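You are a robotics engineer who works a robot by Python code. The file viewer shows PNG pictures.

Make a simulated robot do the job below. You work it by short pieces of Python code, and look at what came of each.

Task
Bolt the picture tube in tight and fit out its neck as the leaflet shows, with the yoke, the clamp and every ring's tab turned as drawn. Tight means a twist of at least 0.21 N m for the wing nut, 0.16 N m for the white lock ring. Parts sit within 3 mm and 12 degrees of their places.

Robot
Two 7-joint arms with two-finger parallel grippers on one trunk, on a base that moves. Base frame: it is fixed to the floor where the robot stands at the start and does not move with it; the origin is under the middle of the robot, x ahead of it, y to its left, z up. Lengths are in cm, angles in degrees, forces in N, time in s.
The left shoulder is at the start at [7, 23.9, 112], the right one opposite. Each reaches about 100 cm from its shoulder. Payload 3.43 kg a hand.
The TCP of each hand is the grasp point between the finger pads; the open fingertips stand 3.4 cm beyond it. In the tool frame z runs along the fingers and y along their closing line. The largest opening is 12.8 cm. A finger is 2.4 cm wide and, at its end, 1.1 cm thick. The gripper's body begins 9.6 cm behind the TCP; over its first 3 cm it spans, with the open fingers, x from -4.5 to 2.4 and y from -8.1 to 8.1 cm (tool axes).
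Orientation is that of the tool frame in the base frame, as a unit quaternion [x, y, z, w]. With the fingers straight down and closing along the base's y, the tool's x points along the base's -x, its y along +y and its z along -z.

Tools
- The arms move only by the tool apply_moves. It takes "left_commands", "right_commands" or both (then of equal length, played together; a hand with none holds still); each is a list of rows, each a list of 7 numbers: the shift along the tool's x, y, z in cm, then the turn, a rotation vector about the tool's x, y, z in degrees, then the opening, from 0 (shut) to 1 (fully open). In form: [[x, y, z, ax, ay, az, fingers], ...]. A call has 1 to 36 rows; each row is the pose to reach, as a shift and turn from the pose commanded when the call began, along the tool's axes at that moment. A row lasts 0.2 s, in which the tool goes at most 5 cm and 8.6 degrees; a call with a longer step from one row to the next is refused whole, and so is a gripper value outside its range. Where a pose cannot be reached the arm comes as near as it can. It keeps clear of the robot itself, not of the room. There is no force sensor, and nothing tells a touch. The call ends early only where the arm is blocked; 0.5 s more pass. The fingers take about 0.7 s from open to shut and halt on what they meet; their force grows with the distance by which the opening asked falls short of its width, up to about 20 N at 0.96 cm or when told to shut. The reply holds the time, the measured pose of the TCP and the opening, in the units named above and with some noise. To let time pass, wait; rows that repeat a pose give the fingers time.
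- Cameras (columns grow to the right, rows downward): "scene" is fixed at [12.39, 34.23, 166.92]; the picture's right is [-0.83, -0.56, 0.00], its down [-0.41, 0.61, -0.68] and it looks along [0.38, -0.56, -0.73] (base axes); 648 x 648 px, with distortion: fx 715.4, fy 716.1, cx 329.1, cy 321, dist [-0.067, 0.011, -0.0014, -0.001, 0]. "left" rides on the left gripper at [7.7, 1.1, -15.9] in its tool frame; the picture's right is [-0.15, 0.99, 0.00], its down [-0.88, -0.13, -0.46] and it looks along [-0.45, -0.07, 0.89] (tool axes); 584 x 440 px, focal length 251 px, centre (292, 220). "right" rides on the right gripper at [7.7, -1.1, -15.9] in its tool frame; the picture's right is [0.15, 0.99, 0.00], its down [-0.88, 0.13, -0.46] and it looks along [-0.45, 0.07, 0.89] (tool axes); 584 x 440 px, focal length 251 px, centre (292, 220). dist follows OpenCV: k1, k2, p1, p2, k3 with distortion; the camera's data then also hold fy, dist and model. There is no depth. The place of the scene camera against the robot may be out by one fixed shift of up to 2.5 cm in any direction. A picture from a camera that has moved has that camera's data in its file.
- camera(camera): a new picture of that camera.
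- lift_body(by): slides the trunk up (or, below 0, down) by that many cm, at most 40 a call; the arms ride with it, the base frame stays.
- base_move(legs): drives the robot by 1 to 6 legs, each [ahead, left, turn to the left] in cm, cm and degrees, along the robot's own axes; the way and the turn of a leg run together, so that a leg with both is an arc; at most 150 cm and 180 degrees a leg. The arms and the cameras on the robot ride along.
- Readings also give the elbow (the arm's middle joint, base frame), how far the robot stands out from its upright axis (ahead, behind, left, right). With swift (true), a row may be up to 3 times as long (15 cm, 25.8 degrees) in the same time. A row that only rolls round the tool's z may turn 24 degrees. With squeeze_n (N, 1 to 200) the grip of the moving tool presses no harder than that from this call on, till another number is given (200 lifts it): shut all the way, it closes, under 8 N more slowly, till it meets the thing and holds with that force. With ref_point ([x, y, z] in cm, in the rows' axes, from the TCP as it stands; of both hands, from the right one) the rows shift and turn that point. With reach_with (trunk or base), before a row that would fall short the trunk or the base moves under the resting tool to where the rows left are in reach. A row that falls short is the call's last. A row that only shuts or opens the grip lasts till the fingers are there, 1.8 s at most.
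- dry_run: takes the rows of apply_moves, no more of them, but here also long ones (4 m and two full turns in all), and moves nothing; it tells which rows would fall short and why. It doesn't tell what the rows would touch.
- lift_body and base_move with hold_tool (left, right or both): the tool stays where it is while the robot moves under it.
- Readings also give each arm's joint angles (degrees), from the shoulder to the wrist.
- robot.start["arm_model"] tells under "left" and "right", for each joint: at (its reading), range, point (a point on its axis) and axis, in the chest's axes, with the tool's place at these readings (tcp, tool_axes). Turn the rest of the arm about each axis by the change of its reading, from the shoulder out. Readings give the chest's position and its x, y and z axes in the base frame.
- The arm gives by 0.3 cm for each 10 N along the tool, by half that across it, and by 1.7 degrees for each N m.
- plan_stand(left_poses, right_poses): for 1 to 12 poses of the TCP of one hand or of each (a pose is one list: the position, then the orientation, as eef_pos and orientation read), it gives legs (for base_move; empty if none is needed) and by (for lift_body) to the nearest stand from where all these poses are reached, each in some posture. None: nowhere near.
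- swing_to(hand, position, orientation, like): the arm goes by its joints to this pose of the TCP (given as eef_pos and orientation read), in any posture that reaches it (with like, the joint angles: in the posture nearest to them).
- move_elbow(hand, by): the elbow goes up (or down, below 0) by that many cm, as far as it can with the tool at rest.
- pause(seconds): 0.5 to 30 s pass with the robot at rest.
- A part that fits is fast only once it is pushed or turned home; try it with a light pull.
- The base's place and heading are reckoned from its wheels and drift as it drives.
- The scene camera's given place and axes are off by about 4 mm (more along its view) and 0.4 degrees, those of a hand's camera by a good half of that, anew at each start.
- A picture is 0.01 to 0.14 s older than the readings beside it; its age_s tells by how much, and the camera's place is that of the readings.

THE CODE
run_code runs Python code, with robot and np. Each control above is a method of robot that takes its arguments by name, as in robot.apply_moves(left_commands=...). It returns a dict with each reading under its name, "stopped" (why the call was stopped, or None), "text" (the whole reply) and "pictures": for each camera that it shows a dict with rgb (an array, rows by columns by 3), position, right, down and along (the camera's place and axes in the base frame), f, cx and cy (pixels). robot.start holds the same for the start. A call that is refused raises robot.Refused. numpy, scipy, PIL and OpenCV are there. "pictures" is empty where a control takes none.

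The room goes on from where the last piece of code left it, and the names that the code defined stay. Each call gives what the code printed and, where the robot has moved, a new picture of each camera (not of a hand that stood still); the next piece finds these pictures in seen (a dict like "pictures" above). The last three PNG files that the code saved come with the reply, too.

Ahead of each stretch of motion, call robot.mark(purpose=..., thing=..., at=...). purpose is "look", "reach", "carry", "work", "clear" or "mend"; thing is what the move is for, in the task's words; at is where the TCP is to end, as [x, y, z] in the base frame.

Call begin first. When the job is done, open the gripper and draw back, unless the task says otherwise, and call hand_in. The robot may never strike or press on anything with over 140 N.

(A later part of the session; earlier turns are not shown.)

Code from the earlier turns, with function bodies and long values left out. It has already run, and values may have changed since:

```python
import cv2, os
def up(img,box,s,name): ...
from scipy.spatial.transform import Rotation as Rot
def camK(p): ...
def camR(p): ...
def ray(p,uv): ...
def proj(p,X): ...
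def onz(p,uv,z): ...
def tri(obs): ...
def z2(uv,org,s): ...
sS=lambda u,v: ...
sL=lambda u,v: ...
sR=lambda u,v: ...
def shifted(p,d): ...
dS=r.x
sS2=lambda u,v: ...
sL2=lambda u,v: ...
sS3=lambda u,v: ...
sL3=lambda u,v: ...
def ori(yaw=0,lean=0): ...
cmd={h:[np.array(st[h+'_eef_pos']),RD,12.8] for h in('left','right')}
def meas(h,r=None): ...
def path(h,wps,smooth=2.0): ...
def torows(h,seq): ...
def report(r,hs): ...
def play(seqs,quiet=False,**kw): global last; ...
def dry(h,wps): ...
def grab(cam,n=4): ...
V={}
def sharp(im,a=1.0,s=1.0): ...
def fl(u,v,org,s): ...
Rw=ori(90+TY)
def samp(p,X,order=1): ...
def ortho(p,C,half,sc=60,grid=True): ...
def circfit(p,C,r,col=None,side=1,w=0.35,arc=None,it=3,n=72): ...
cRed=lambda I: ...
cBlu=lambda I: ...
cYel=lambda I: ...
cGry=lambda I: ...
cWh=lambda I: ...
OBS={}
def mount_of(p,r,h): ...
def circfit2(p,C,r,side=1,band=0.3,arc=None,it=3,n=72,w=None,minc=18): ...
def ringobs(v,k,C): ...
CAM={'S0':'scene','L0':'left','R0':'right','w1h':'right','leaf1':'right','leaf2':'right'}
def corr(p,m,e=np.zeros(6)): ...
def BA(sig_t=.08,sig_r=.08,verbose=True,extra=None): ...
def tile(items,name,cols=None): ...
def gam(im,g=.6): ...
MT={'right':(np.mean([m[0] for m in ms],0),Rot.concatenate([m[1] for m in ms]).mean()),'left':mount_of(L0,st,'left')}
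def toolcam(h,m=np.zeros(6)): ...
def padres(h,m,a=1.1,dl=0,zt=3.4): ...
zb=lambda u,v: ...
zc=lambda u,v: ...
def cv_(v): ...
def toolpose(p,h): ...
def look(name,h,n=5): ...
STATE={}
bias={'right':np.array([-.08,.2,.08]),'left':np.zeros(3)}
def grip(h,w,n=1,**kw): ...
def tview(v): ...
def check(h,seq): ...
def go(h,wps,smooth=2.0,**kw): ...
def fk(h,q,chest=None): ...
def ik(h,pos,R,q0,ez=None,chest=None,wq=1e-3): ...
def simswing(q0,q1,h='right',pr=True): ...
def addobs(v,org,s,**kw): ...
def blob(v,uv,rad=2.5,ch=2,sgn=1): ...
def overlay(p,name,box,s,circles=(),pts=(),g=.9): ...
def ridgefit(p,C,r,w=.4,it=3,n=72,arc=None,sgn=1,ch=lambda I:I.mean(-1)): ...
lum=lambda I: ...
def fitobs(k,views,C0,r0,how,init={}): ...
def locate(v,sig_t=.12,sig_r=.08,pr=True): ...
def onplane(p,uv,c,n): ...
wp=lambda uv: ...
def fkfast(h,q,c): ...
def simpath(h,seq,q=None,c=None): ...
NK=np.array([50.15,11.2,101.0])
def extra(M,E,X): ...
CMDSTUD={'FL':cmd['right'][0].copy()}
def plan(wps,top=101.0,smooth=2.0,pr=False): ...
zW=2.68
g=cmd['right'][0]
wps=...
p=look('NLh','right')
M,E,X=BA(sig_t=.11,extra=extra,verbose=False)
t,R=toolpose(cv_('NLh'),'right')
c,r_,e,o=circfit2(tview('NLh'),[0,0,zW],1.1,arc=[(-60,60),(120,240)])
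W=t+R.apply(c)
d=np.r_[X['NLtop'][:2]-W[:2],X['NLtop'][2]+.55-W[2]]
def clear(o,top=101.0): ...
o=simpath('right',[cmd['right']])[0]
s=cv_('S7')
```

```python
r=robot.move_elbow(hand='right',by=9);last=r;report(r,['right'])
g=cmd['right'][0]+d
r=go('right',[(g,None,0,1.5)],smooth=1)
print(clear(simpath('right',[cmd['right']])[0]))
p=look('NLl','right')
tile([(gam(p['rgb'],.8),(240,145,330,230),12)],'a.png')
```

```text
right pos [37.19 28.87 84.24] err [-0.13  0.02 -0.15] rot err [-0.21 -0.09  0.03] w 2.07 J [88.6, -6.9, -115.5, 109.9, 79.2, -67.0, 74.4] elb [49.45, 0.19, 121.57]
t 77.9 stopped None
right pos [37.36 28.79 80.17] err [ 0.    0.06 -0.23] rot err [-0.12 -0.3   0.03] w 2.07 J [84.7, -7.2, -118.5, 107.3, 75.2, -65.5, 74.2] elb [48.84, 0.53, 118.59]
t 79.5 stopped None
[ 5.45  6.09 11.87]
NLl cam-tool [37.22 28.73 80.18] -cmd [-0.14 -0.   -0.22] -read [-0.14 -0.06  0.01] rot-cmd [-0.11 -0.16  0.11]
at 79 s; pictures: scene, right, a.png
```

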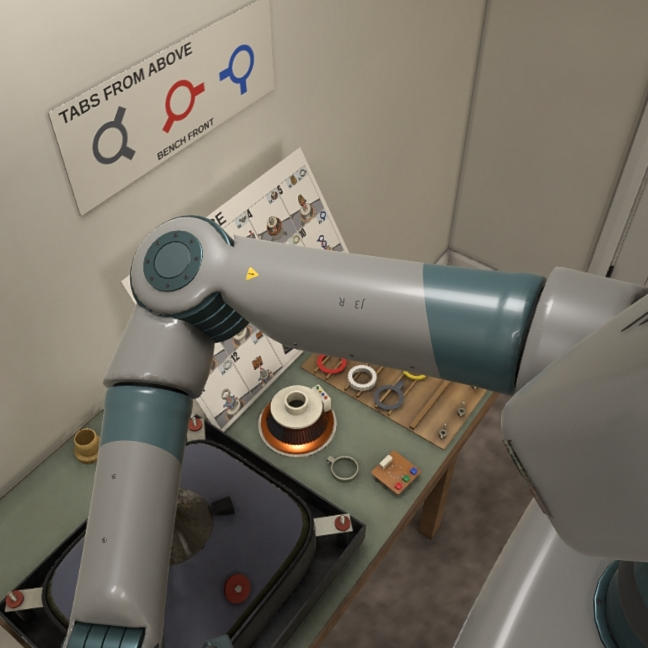

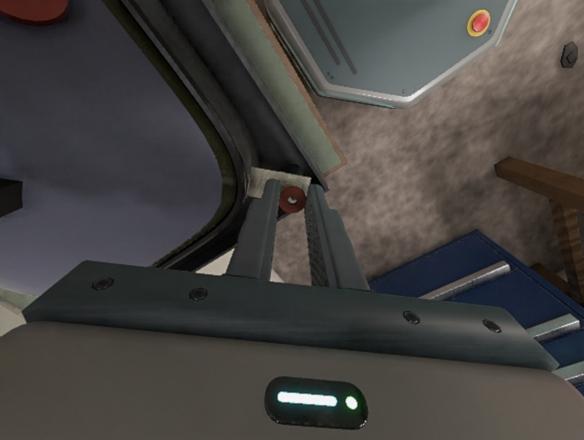

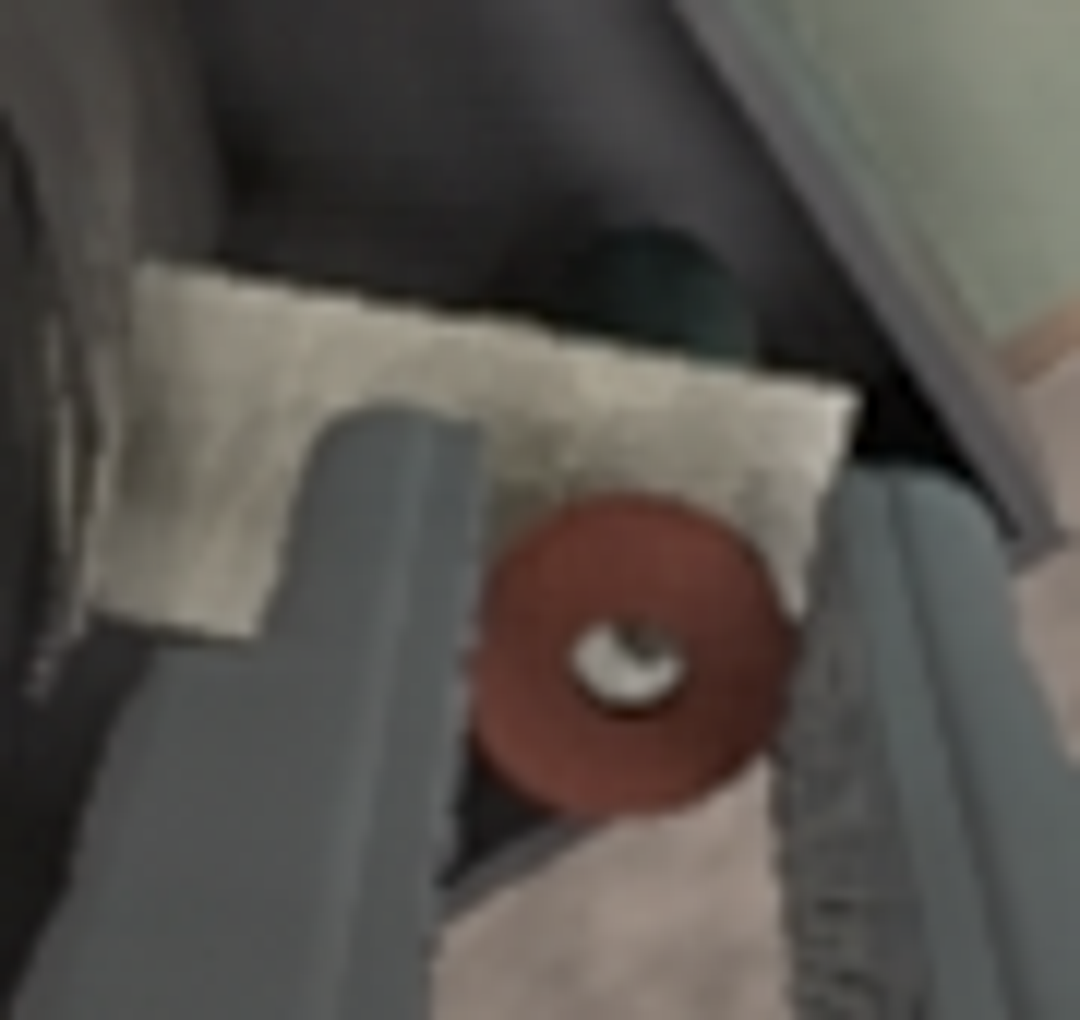

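```python
addobs('NLl',(240,145),12,NLa=(863,389))
t,R=locate('NLl')
c,r_,e,o=circfit2(tview('NLl'),[0,0,zW],1.1,arc=[(-60,60),(120,240)]);W=t+R.apply(c);print(c,W,X['NLtop'],X['NLtop']-W)
overlay(cv_('NLl'),'a.png',(270,175,315,220),22,[(X['NLtop'],.22,'lime'),(W+[0,0,.17],.38,'cyan'),(W-[0,0,.17],.38,'yellow')],g=.6);
```

```text
NLl tool [37.23 28.68 80.16] -cmd [-0.13 -0.05 -0.24] E [-0.04 -0.03 -0.    0.01 -0.01 -0.  ] {'NLa': [-0.0, -0.0]}
[-0.02 -0.04  2.68] [37.28 28.66 77.48] [37.16 28.76 77.05] [-0.12  0.1  -0.43]
at 79 s; pictures: a.png
```

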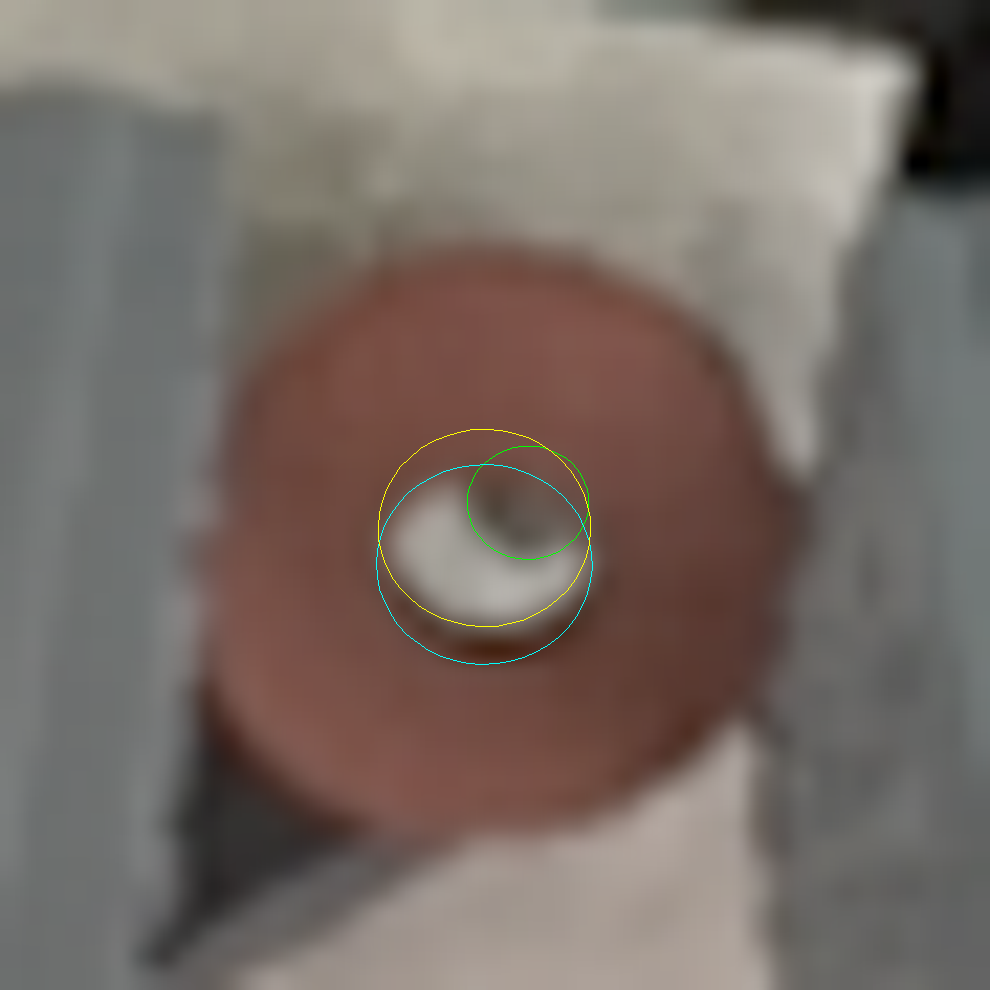

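```python
g=cmd['right'][0]+[-.11,.075,0]
r=go('right',[(g,None,0,.12),(g+[0,0,-1.36],None,0,.45)],smooth=1)
p=look('NLd','right');CMDSTUD['NL']=cmd['right'][0].copy()
c,r_,e,o=circfit2(tview('NLd'),[0,0,zW],1.1,arc=[(-60,60),(120,240)]);print(c,r_,e)
tile([(gam(p['rgb'],.7),(262,165,322,230),10)],'a.png')
tile([(gam(V['w3g']['rgb'],.8),(360,5,410,85),10),(gam(V['w3g']['rgb'],.8),(340,100,390,170),10),(gam(V['w4g']['rgb'],.8),(362,3,412,83),10),(gam(V['w4g']['rgb'],.8),(345,120,395,185),10),(gam(V['w2g']['rgb'],.8),(335,100,385,170),10),(gam(V['mid2']['rgb'],.8),(270,10,325,95),9)],'b.png',3)
```

```text
right pos [37.13 28.8  78.9 ] err [-0.12 -0.01 -0.14] rot err [-0.02 -0.26  0.03] w 2.07 J [83.7, -7.8, -119.9, 106.2, 74.2, -64.4, 74.3] elb [48.49, 0.99, 118.14]
t 81.1 stopped None
NLd cam-tool [37.07 28.83 78.78] -cmd [-0.18  0.03 -0.26] -read [-0.06  0.03 -0.12] rot-cmd [-0.01 -0.29  0.14]
[-0.04 -0.03  2.68] 1.1507128583894022 0.01546600594519465
at 81 s; pictures: scene, right, a.png, b.png
```

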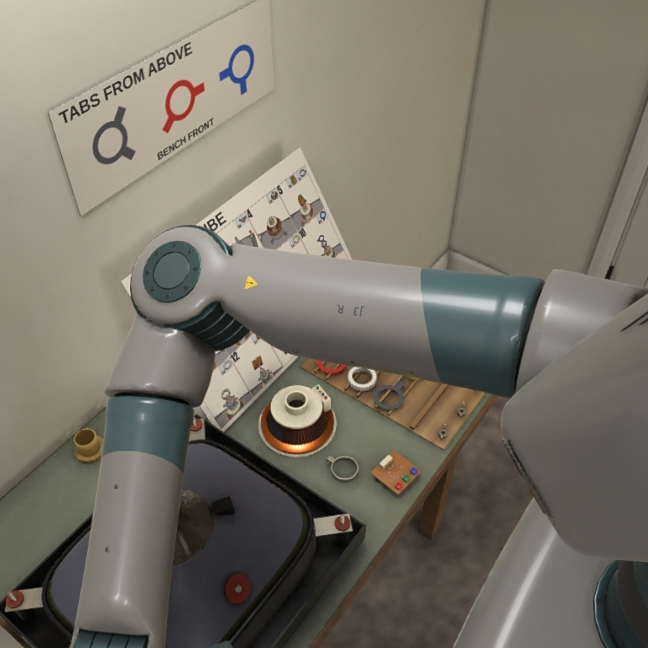

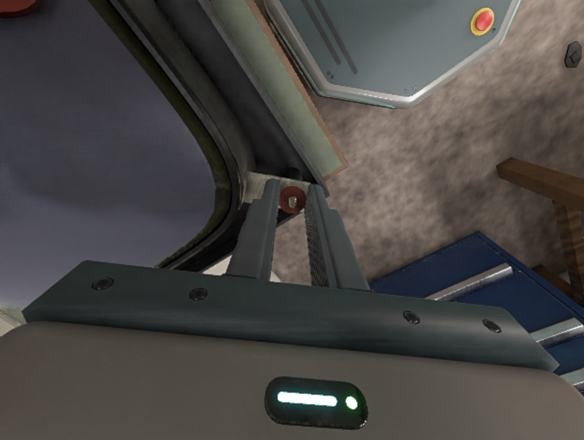

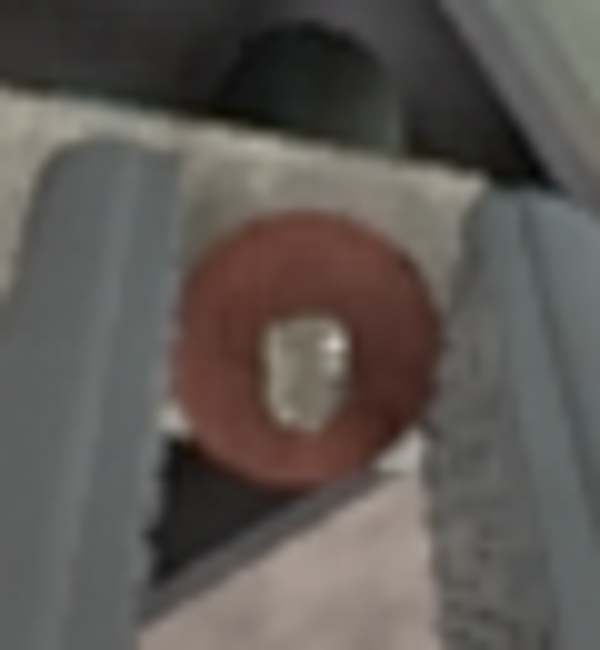

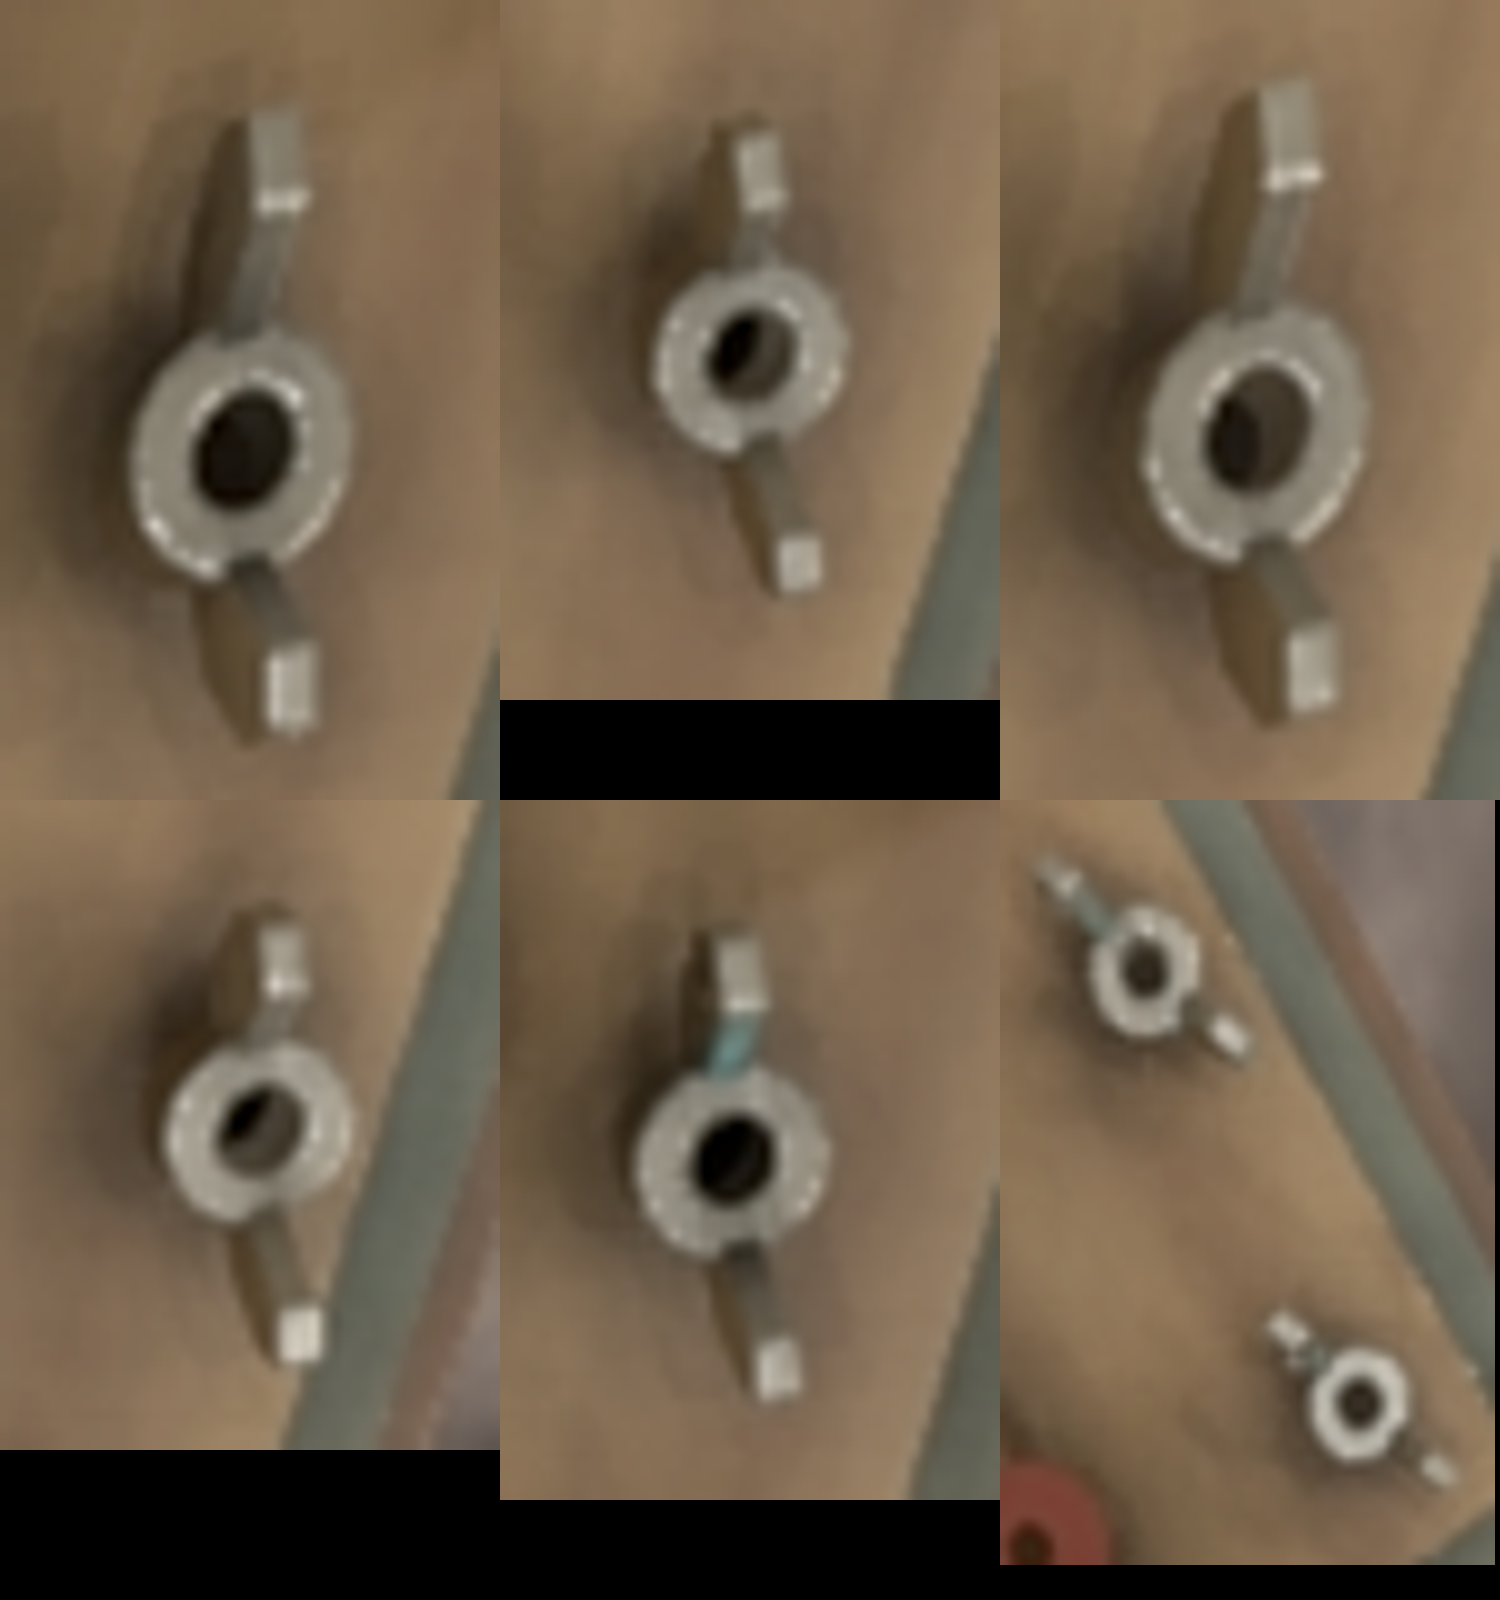

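```python
addobs('w3g',(360,5),10,n1=(244,449),n1wingR=(278,160),n1wingL=(291,688))
addobs('w3g',(340,100),10,n2=(251,354),n2wingR=(260,172),n2wingL=(299,564))
addobs('w4g',(362,3),10,n2=(257,428),n2wingR=(289,134),n2wingL=(311,667))
addobs('w4g',(345,120),10,n3=(261,331),n3wingR=(282,162),n3wingL=(299,535))
addobs('w2g',(335,100),10,n1=(233,360),n1wingR=(241,172),n1wingL=(278,570))
addobs('mid2',(270,10),9,n3=(145,171),n4=(358,604),n3wingR=(60,80),n3wingL=(229,235),n4wingR=(287,528),n4wingL=(439,669))
addobs('S0',(400,335),11,n2=(828,537),n3=(678,836),n4=(473,1075),n2wingR=(847,452),n3wingR=(700,746),n4wingR=(497,985),n4wingL=(460,1112),n3wingL=(672,873),n2wingL=(823,573))
M,E,X=BA(sig_t=.11,extra=extra,verbose=False)
for n in('n1','n2','n3','n4'):
    d=X[n+'wingL']-X[n+'wingR'];print(n,X[n],(X[n+'wingL']+X[n+'wingR'])/2,np.linalg.norm(d).round(2),np.degrees(np.arctan2(d[1],d[0])).round(1),[(v,(proj(cv_(v),X[n])-OBS[v,n]).round(1).tolist()) for v in V if (v,n) in OBS])
print(X['boardc'],X['railc'],X['w4'],X['gryA'])
```

```text
n1 [ 32.62 -46.94  69.27] [ 32.61 -46.92  69.99] 2.65 107.4 [('w1h', [-0.0, 0.1]), ('S0', [0.0, -0.0]), ('w2g', [0.1, -0.1]), ('w3g', [-0.1, 0.0])]
n2 [ 32.6  -41.87  69.25] [ 32.58 -41.84  69.99] 2.63 108.8 [('S0', [0.1, -0.0]), ('w3g', [0.0, 0.0]), ('w4g', [-0.1, -0.0])]
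n3 [ 32.01 -35.45  69.25] [ 32.   -35.44  69.96] 2.59 106.0 [('S0', [-0.2, -0.0]), ('mid2', [0.1, -0.0]), ('w4g', [0.0, -0.0])]
n4 [ 32.57 -29.96  69.21] [ 32.55 -29.96  69.93] 2.65 104.6 [('S0', [-0.1, -0.0]), ('mid2', [0.0, -0.0])]
[ 30.26 -50.27  68.37] [ 36.04 -50.15  69.15] [ 37.26 -31.24  69.49] [ 43.46 -31.21  69.31]
at 81 s; pictures: none, as the robot has not moved
```

```python
g=cmd['right'][0]
bias['right']=np.array([-.12,-.12,-.15]);Rn=ori(104.6)
t=np.r_[X['n4'][:2],72.0]-bias['right']
wps=[(g+[0,0,3],None,3.1,2),(g+[0,-2,9],ori(45),3.1),((37,11,92),ori(45)),((40,-6,90),ori(65)),(t+[3,5,10],ori(98),2.6),(t+[0,0,4],Rn,2.5,3.5),(t,Rn,2.5,1.4)]
assert plan(wps)>2
robot.mark(purpose='clear',thing='washer',at=(g+[0,0,5]).tolist())
grip('right',3.1,quiet=True)
robot.mark(purpose='reach',thing='wing nut',at=t.tolist())
r=go('right',wps)
p=look('n4g','right');l=look('L3','left')
for k in ['gryB','gryA','yelA','redB']: ringobs('n4g',k,onz(V['n4g'],proj(cv_('n4g'),X[k]),X[k][2]))
t,R=locate('n4g');print(R.inv().apply(X['n4']-t))
tile([(gam(p['rgb'],.8),(255,160,335,240),10),(l['rgb'],(120,70,170,120),14)],'a.png')
```

```text
rows 24 min clearance upper/fore/hand [4.9 5.7 3. ] Jmin [  84.   -7. -147.  106.   52.  -67.  -45.] Jmax [ 108.   78. -114.  139.   81.  -43.   75.] end [  89.   74. -147.  120.   52.  -43.  -42.] [ 21. -48. 122.]
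right pos [ 32.67 -29.79  72.13] err [-0.02  0.05 -0.02] rot err [-0.39 -0.13  0.03] w 2.54 J [71.0, 78.7, -123.1, 121.4, 52.6, -50.6, -46.8] elb [16.87, -49.53, 118.82]
t 87.6 stopped None
n4g cam-tool [ 32.47 -29.84  72.16] -cmd [-0.22  0.    0.01] -read [-0.2  -0.05  0.03] rot-cmd [-0.22 -0.18  0.06]
L3 cam-tool [ 49.69  56.36 115.11] -cmd [-0.12 -0.22 -0.09] -read [-0.18 -0.07 -0.04] rot-cmd [0.17 0.21 0.05]
n4g tool [ 32.72 -29.87  71.68] -cmd [ 0.03 -0.03 -0.47] E [-0.35 -0.34  0.37 -0.04  0.43 -0.08] {'gryA': [-1.6, 0.0], 'gryB': [3.2, -0.0], 'redB': [-0.0, 12.7], 'yelA': [-0.1, -3.3]}
[0.03 0.16 2.47]
at 88 s; pictures: scene, right, a.png
```

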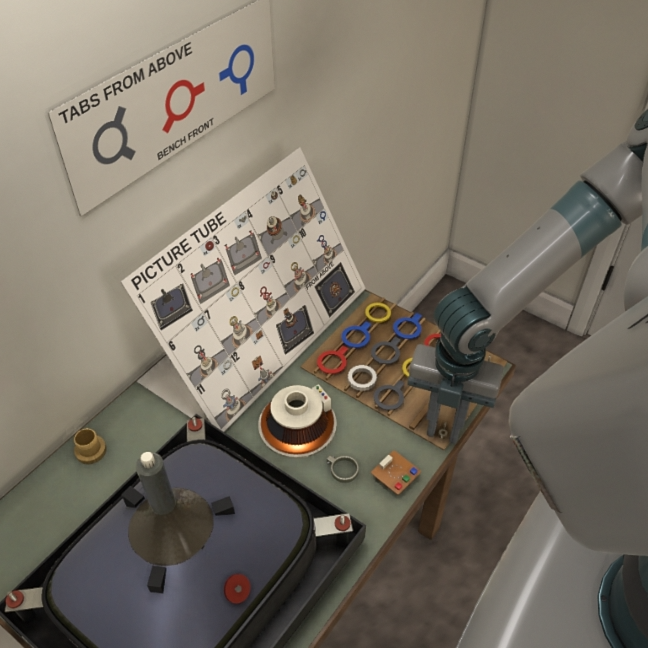

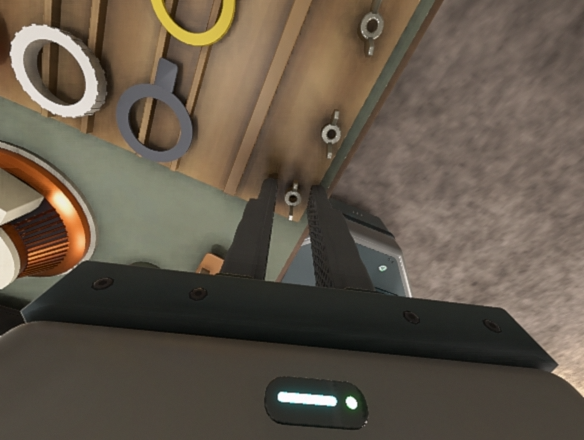

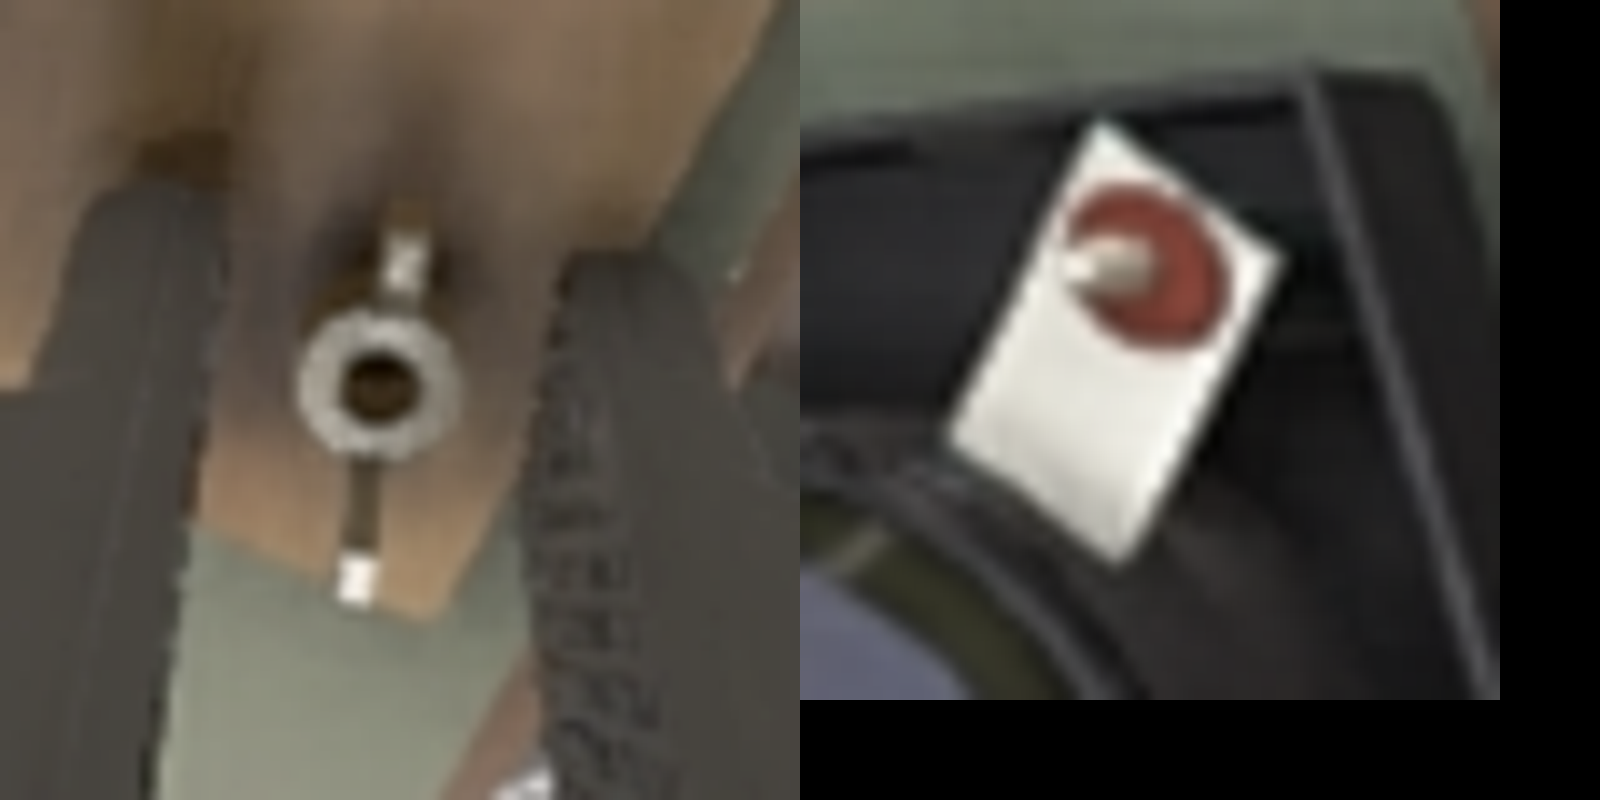

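```python
for k in['gryB','yelA','redB']: del OBS['n4g',k]
E.pop('n4g',None)
ringobs('n4g','gryA',onz(V['n4g'],proj(cv_('n4g'),X['gryA']),X['gryA'][2]))
def nutobs(v,ks):
    for k in ks:
        p=cv_(v);u=proj(p,X[k])
        if not(15<u[0]<570 and 15<u[1]<260):continue
        u=blob(v,u,3.5,ch=1,sgn=-1);C=onz(p,u,X[k][2]);o=circfit(p,C,.32,lum,-1,w=.2);OBS[v,k]=proj(p,o[0]);print(k,o)
nutobs('n4g',['n2','n3','n4'])
t,R=locate('n4g');print(R.inv().apply(X['n4']-t))
zN=R.inv().apply(X['n4']-t)[2]
```

```text
n2 (array([ 32.46, -41.8 ,  69.25]), np.float64(0.32847145527181104), np.float64(0.004495860931727519), np.float64(1.0))
n3 (array([ 31.88, -35.37,  69.25]), np.float64(0.3334555073534379), np.float64(0.007764874878384287), np.float64(1.0))
n4 (array([ 32.44, -29.83,  69.21]), np.float64(0.32931671031154736), np.float64(0.00565984886032167), np.float64(1.0))
n4g tool [ 32.6  -29.93  72.1 ] -cmd [-0.1  -0.09 -0.05] E [-0.07 -0.14 -0.01  0.02 -0.02  0.01] {'gryA': [-0.1, -0.0], 'n2': [-0.0, 0.0], 'n3': [-0.0, 0.2], 'n4': [0.1, -0.3]}
[0.01 0.04 2.88]
at 88 s; pictures: none, as the robot has not moved
```

```python
g=cmd['right'][0]-[0,0,.15];zN=2.88-.15
play({'right':[(g,Rn,2.5),(g,Rn,0)]})
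p=look('n4c','right');tv=tview('n4c');cN=circfit(tv,[0,0,zN],.32,lum,-1,w=.2);print(cN)
HN=.9
bias['right']=np.array([-.1,-.08,-.05])
t=X['NRtop']+[0,0,zN+HN+.6]-bias['right']
Y0=265
wps=[(g+[0,0,2.5],Rn,0,1.5),((34.5,-24,81),ori(150),0),((36,-9,84),ori(235),0),(t+[0,0,1.5],ori(Y0),0),(t,ori(Y0),0,1)]
assert plan(wps)>2
robot.mark(purpose='carry',thing='wing nut',at=(t-[0,0,1]).tolist())
r=go('right',wps)
p=look('NRn','right');print(circfit(tview('NRn'),[0,0,zN],.32,lum,-1,w=.2))
tile([(gam(p['rgb'],.8),(250,135,335,230),12)],'a.png')
```

```text
right pos [ 32.82 -29.84  72.07] err [ 0.13 -0.    0.07] rot err [-0.39 -0.13  0.03] w 1.26 J [70.9, 78.5, -123.1, 121.2, 52.7, -50.4, -46.7] elb [16.76, -49.12, 119.02]
t 88.2 stopped None
n4c cam-tool [ 32.51 -29.95  71.97] -cmd [-0.18 -0.11 -0.03] -read [-0.31 -0.11 -0.1 ] rot-cmd [-0.29 -0.21  0.13]
(array([-0.01,  0.01,  2.73]), np.float64(0.3359440802932267), np.float64(0.009888655509073835), np.float64(1.0))
rows 26 min clearance upper/fore/hand [32.5 15.9 11.2] Jmin [  71.   42. -130.  121.   54.  -68. -162.] Jmax [  89.   80. -122.  140.   60.  -50.  -48.] end [  88.   42. -130.  138.   56.  -65. -162.] [ 40. -35. 121.]
right pos [35.72 -5.11 81.34] err [-0.19 -0.08 -0.  ] rot err [-0.09 -0.24 -0.11] w 1.26 J [86.8, 42.8, -128.6, 138.6, 55.1, -66.6, -160.6] elb [39.88, -35.08, 120.11]
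t 93.9 stopped None
NRn cam-tool [35.75 -5.33 81.35] -cmd [-0.16 -0.31  0.  ] -read [ 0.03 -0.22  0.01] rot-cmd [-0.06 -0.29 -0.11]
(array([ 0.1 , -0.03,  2.73]), np.float64(0.4171814159321384), np.float64(0.028950700132474527), np.float64(0.8888888888888888))
at 94 s; pictures: scene, right, a.png
```

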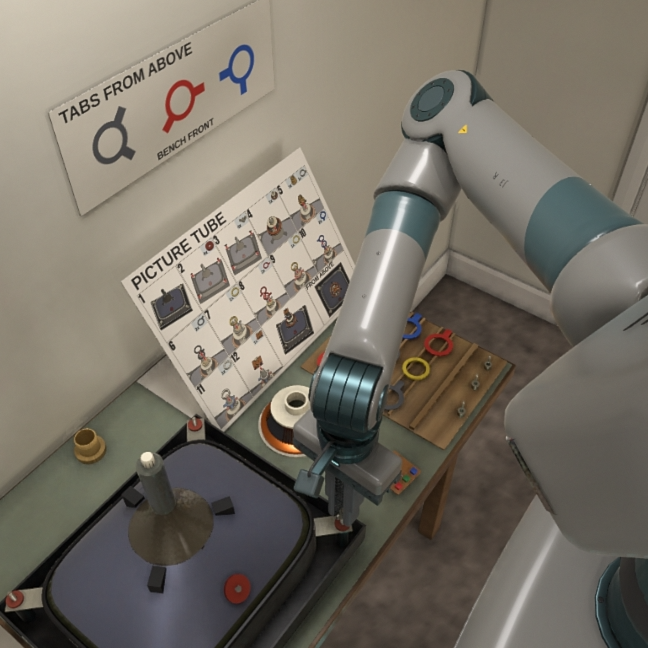

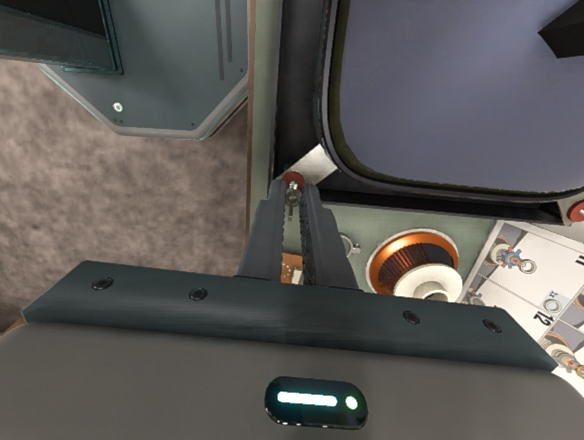

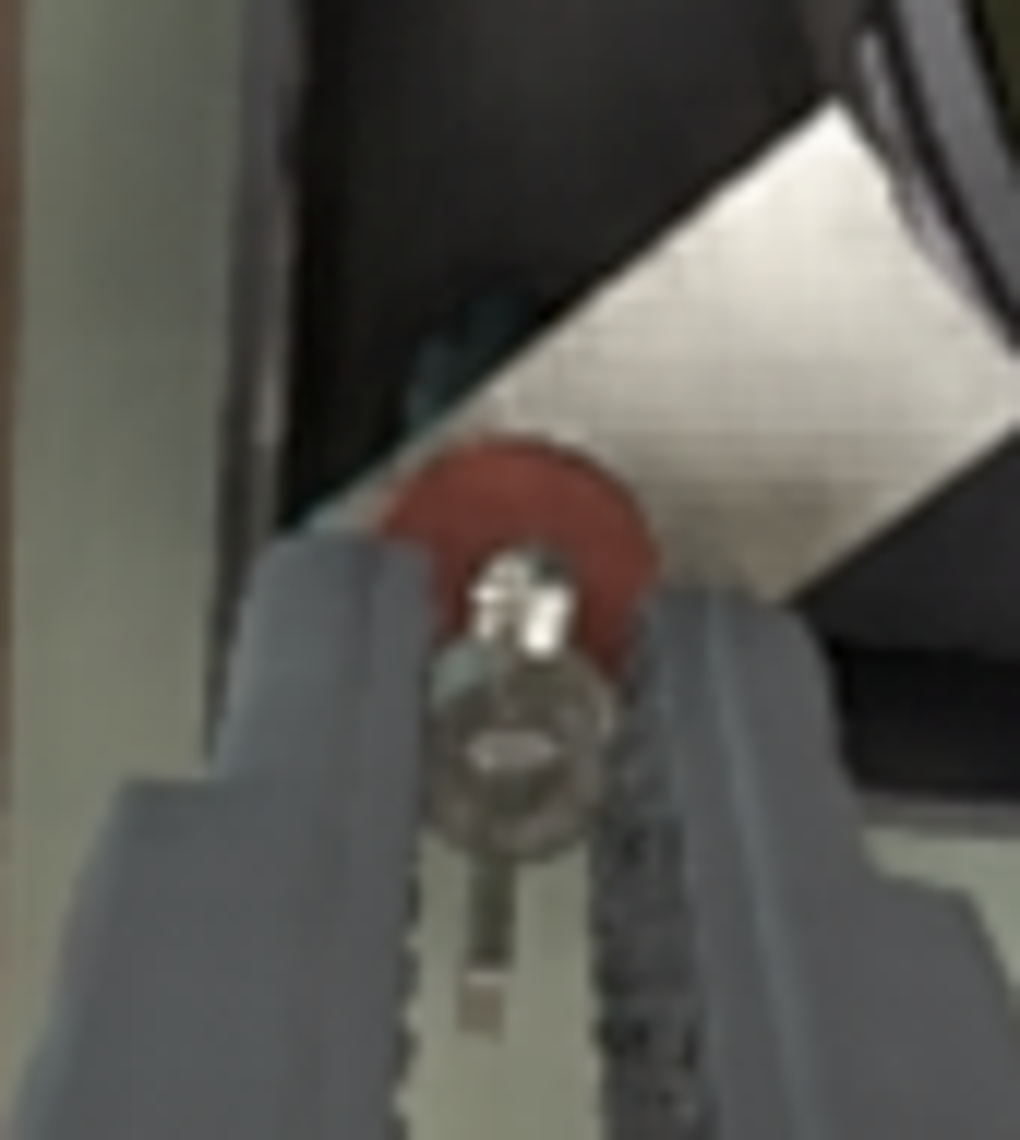

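```python
ms=[]
for v,(h,c_,(t_,R_),w_) in STATE.items():
    if h=='right': ms.append((R_.inv().apply(V[v]['position']-t_),R_.inv()*Rot.from_matrix(camR(V[v]))))
print(len(ms),np.mean([m[0] for m in ms],0),np.std([m[0] for m in ms],0),MT['right'][0],Rot.concatenate([m[1] for m in ms]).mean().as_rotvec(degrees=True),MT['right'][1].as_rotvec(degrees=True))
MT['right']=(np.mean([m[0] for m in ms],0),Rot.concatenate([m[1] for m in ms]).mean())
def blend(v):
    """the given camera place is noisy: average it with the one that follows from the TCP reading"""
    h,c_,(t_,R_),w_=STATE[v]
    if h!='right' or V[v].get('bl'):return
    V[v]['position']=.5*V[v]['position']+.5*(t_+R_.apply(MT['right'][0]));V[v]['bl']=True
for v in STATE: blend(v)
addobs('NRn',(250,135),12,NRd=(836,96))
def washerobs(k,views,C0,arcs={}):
    for v in views:
        p=cv_(v);o=circfit(p,C0,1.12,cRed,1,w=.3,arc=arcs.get(v));vv='S0' if CAM[v]=='scene' else v
        OBS[vv,k]=proj(p,o[0]);print(k,v,o)
washerobs('NRw',['S6','FRh','NRn'],np.r_[X['NRbase'][:2],75.33],{'NRn':[(20,150)],'S6':[(20,260)],'FRh':[(-130,100)]})
M,E,X=BA(sig_t=.08,extra=extra,verbose=False)
print(M['right'],toolcam('right',M['right'])['position'],{k:X[k] for k in['NRw','NRtop','NRbase','NRd']},[(k,(proj(cv_('NRn'),X[k])-OBS['NRn',k]).round(1)) for k in X if('NRn',k) in OBS])
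for v,(h,c_,(t_,R_),w_) in STATE.items():
    if v in E and h=='right':
        t,R=toolpose(cv_(v),h);print(v,t-c_[0],t-t_)
t,R=toolpose(cv_('NRn'),'right');cN=circfit(tview('n4c'),[0,0,zN],.32,lum,-1,w=.2)[0]
Nb=t+R.apply(cN+[0,0,HN]);print(cN,Nb,X['NRtop']-Nb)
```

```text
24 [  7.73  -1.08 -15.92] [0.1  0.1  0.08] [  7.75  -1.24 -15.89] [-22.35 -19.23  79.93] [-22.4  -19.25  79.92]
NRw S6 (array([35.72, -4.96, 75.33]), np.float64(1.0742137322552363), np.float64(0.0124938629970206), np.float64(1.0))
NRw FRh (array([35.86, -4.99, 75.33]), np.float64(1.0976652759398415), np.float64(0.015382153809527566), np.float64(0.9782608695652174))
NRw NRn (array([35.86, -5.  , 75.33]), np.float64(1.0697385140737685), np.float64(0.007152894306068802), np.float64(1.0))
[-0.12  0.12  0.5   0.09  0.12 -0.05] [  7.37  -1.14 -15.53] {'NRw': array([35.83, -5.03, 75.18]), 'NRtop': array([35.92, -5.12, 77.01]), 'NRbase': array([35.93, -5.1 , 75.08]), 'NRd': array([37.87, -1.47, 75.08])} [('NRd', array([-0.1,  0.2])), ('NRw', array([ 0.1, -0.1]))]
w1g [-0.08  0.22 -0.03] [-0.09  0.05 -0.06]
w1c [-0.04  0.24 -0.06] [-0.09  0.06 -0.07]
mid1 [  0.32 -27.84  -1.01] [-0.08  0.09 -0.02]
mid2 [-0.06 -0.03 -0.09] [ 0.02 -0.03 -0.02]
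NRh [-0.02 -0.11  0.03] [-0.04 -0.05  0.05]
NRl [-0.03  0.02  0.06] [-0.09 -0.02  0.05]
w2g [-0.03  0.07 -0.05] [-0.04  0.01  0.04]
FRh [-0.13 -0.09 -0.04] [-0.11 -0.07  0.03]
FRl [-0.04 -0.04  0.  ] [-0.06 -0.04 -0.01]
B1 [-0.06  0.01 -0.05] [-0.05  0.03 -0.03]
w3g [ 0.05 -0.07 -0.09] [ 0.1  -0.05  0.  ]
FLh [-0.26 -0.12 -0.06] [ 0.04 -0.03 -0.02]
FLl [-0.1  -0.09 -0.16] [ 0.   -0.03 -0.07]
w4g [ 0.04 -0.16 -0.25] [ 0.09 -0.04 -0.02]
NLh [-0.16  0.02 -0.14] [ 0.02 -0.04  0.01]
NLl [-0.04 -0.06 -0.25] [-0.04 -0.11 -0.02]
n4g [ 0.04 -0.11 -0.08] [ 0.06 -0.16 -0.06]
NRn [-0.15 -0.22 -0.04] [ 0.05 -0.13 -0.03]
[-0.01  0.02  2.73] [35.8  -5.26 77.68] [ 0.11  0.15 -0.67]
at 94 s; pictures: none, as the robot has not moved
```

```python
def look(name,h,n=5,pr=True):
    V[name]=grab(h,n) if h!='scene' else shifted(grab(h,n),dS);CAM[name]=h;E.pop(name,None)
    for k in [k for k in OBS if k[0]==name]: del OBS[k]
    if h!='scene':
        STATE[name]=(h,list(cmd[h]),meas(h),last[h+'_width']);blend(name);t,R=toolpose(cv_(name),h)
        if pr:print(name,'tool',t,'-cmd',t-cmd[h][0],'rot-cmd',(R*cmd[h][1].inv()).as_rotvec(degrees=True),'w',last[h+'_width'])
    return cv_(name)
g=cmd['right'][0]+[.11,.15,0]
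r=go('right',[(g-[0,0,.25],None,0,.25),(g-[0,0,1.0],None,0,.25)],smooth=1)
p=look('NRn1','right')
tile([(gam(V['NRn']['rgb'],.7),(265,160,325,230),12),(gam(p['rgb'],.7),(265,160,325,230),12)],'a.png')
```

```text
right pos [36.   -4.9  80.13] err [-0.02 -0.02 -0.21] rot err [-0.17 -0.15 -0.11] w 1.26 J [85.7, 42.2, -128.8, 137.2, 54.5, -65.9, -160.8] elb [40.13, -34.98, 119.52]
t 95.5 stopped None
NRn1 tool [35.91 -4.94 80.12] -cmd [-0.11 -0.06 -0.22] rot-cmd [-0.13 -0.23 -0.12] w 1.26
at 95 s; pictures: scene, right, a.png
```

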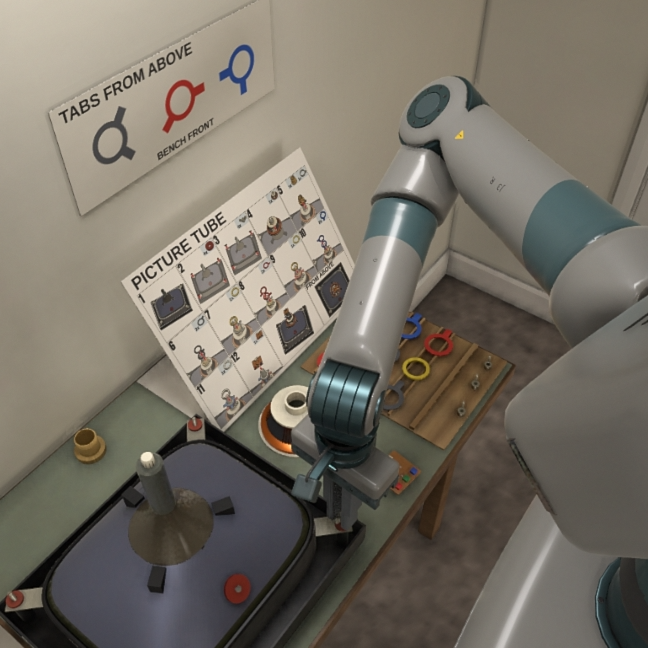

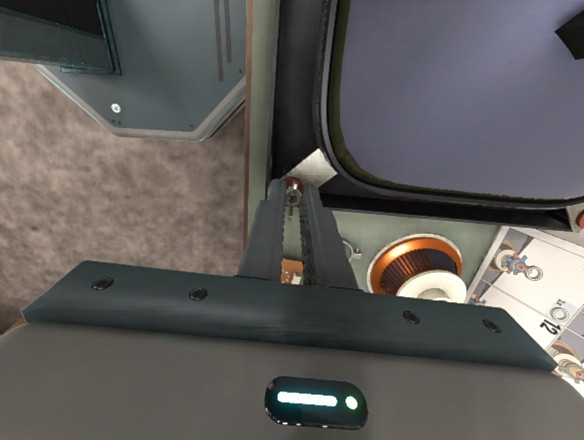

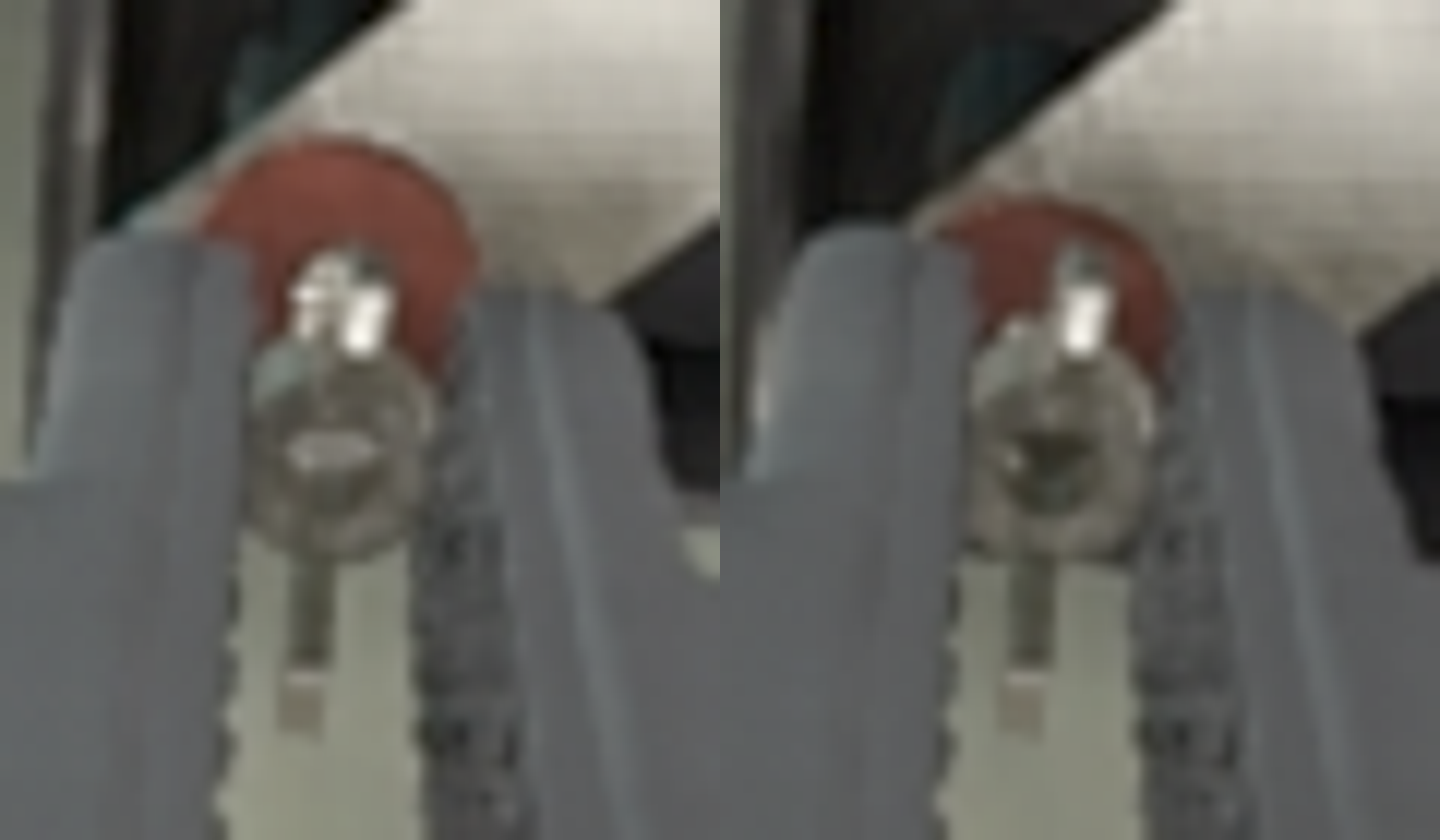

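```python
g=cmd['right'][0]-[0,0,.45]
r=go('right',[(g,None,0,.2)],smooth=1)
p=look('NRn2','right')
tile([(gam(V['NRn1']['rgb'],.7),(265,160,325,230),12),(gam(p['rgb'],.7),(265,160,325,230),12)],'a.png')
def relpose(v0,v1,mask=None,zpl=75.1,h='right'):
    """shift of the camera between two like views, from tracked corners whose heights are roughly known"""
    a=cv2.cvtColor(V[v0]['rgb'],cv2.COLOR_RGB2GRAY);b=cv2.cvtColor(V[v1]['rgb'],cv2.COLOR_RGB2GRAY)
    m=np.zeros_like(a);m[5:250,5:-5]=255;m[165:,215:375]=0
    p0=cv2.goodFeaturesToTrack(a,80,.02,8,mask=m);p1,s_,_=cv2.calcOpticalFlowPyrLK(a,b,p0,None,winSize=(11,11),maxLevel=2)
    return p0.reshape(-1,2),p1.reshape(-1,2)
for v in('NRn','NRn1','NRn2'):
    p=cv_(v);print(v,circfit(p,X['NRw'],1.08,cRed,1,w=.25,arc=[(30,140)])[:3],toolpose(p,'right')[0]-STATE[v][1][0])
```

```text
right pos [35.91 -4.95 79.82] err [-0.11 -0.07 -0.07] rot err [-0.15  0.17 -0.11] w 1.26 J [85.3, 42.1, -128.9, 136.6, 54.5, -65.5, -161.2] elb [40.4, -34.56, 119.58]
t 96.5 stopped None
NRn2 tool [35.81 -5.04 79.84] -cmd [-0.21 -0.17 -0.05] rot-cmd [-0.17  0.15 -0.14] w 1.26
NRn (array([35.81, -5.08, 75.18]), np.float64(1.1022111194312905), np.float64(0.004874447589351627)) [-0.15 -0.22 -0.04]
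NRn1 (array([35.8 , -4.84, 75.18]), np.float64(1.070455297046582), np.float64(0.006534661731171565)) [-0.11 -0.06 -0.22]
NRn2 (array([35.65, -5.05, 75.18]), np.float64(1.132756511772269), np.float64(0.011799333058807204)) [-0.21 -0.17 -0.05]
at 96 s; pictures: scene, right, a.png
```

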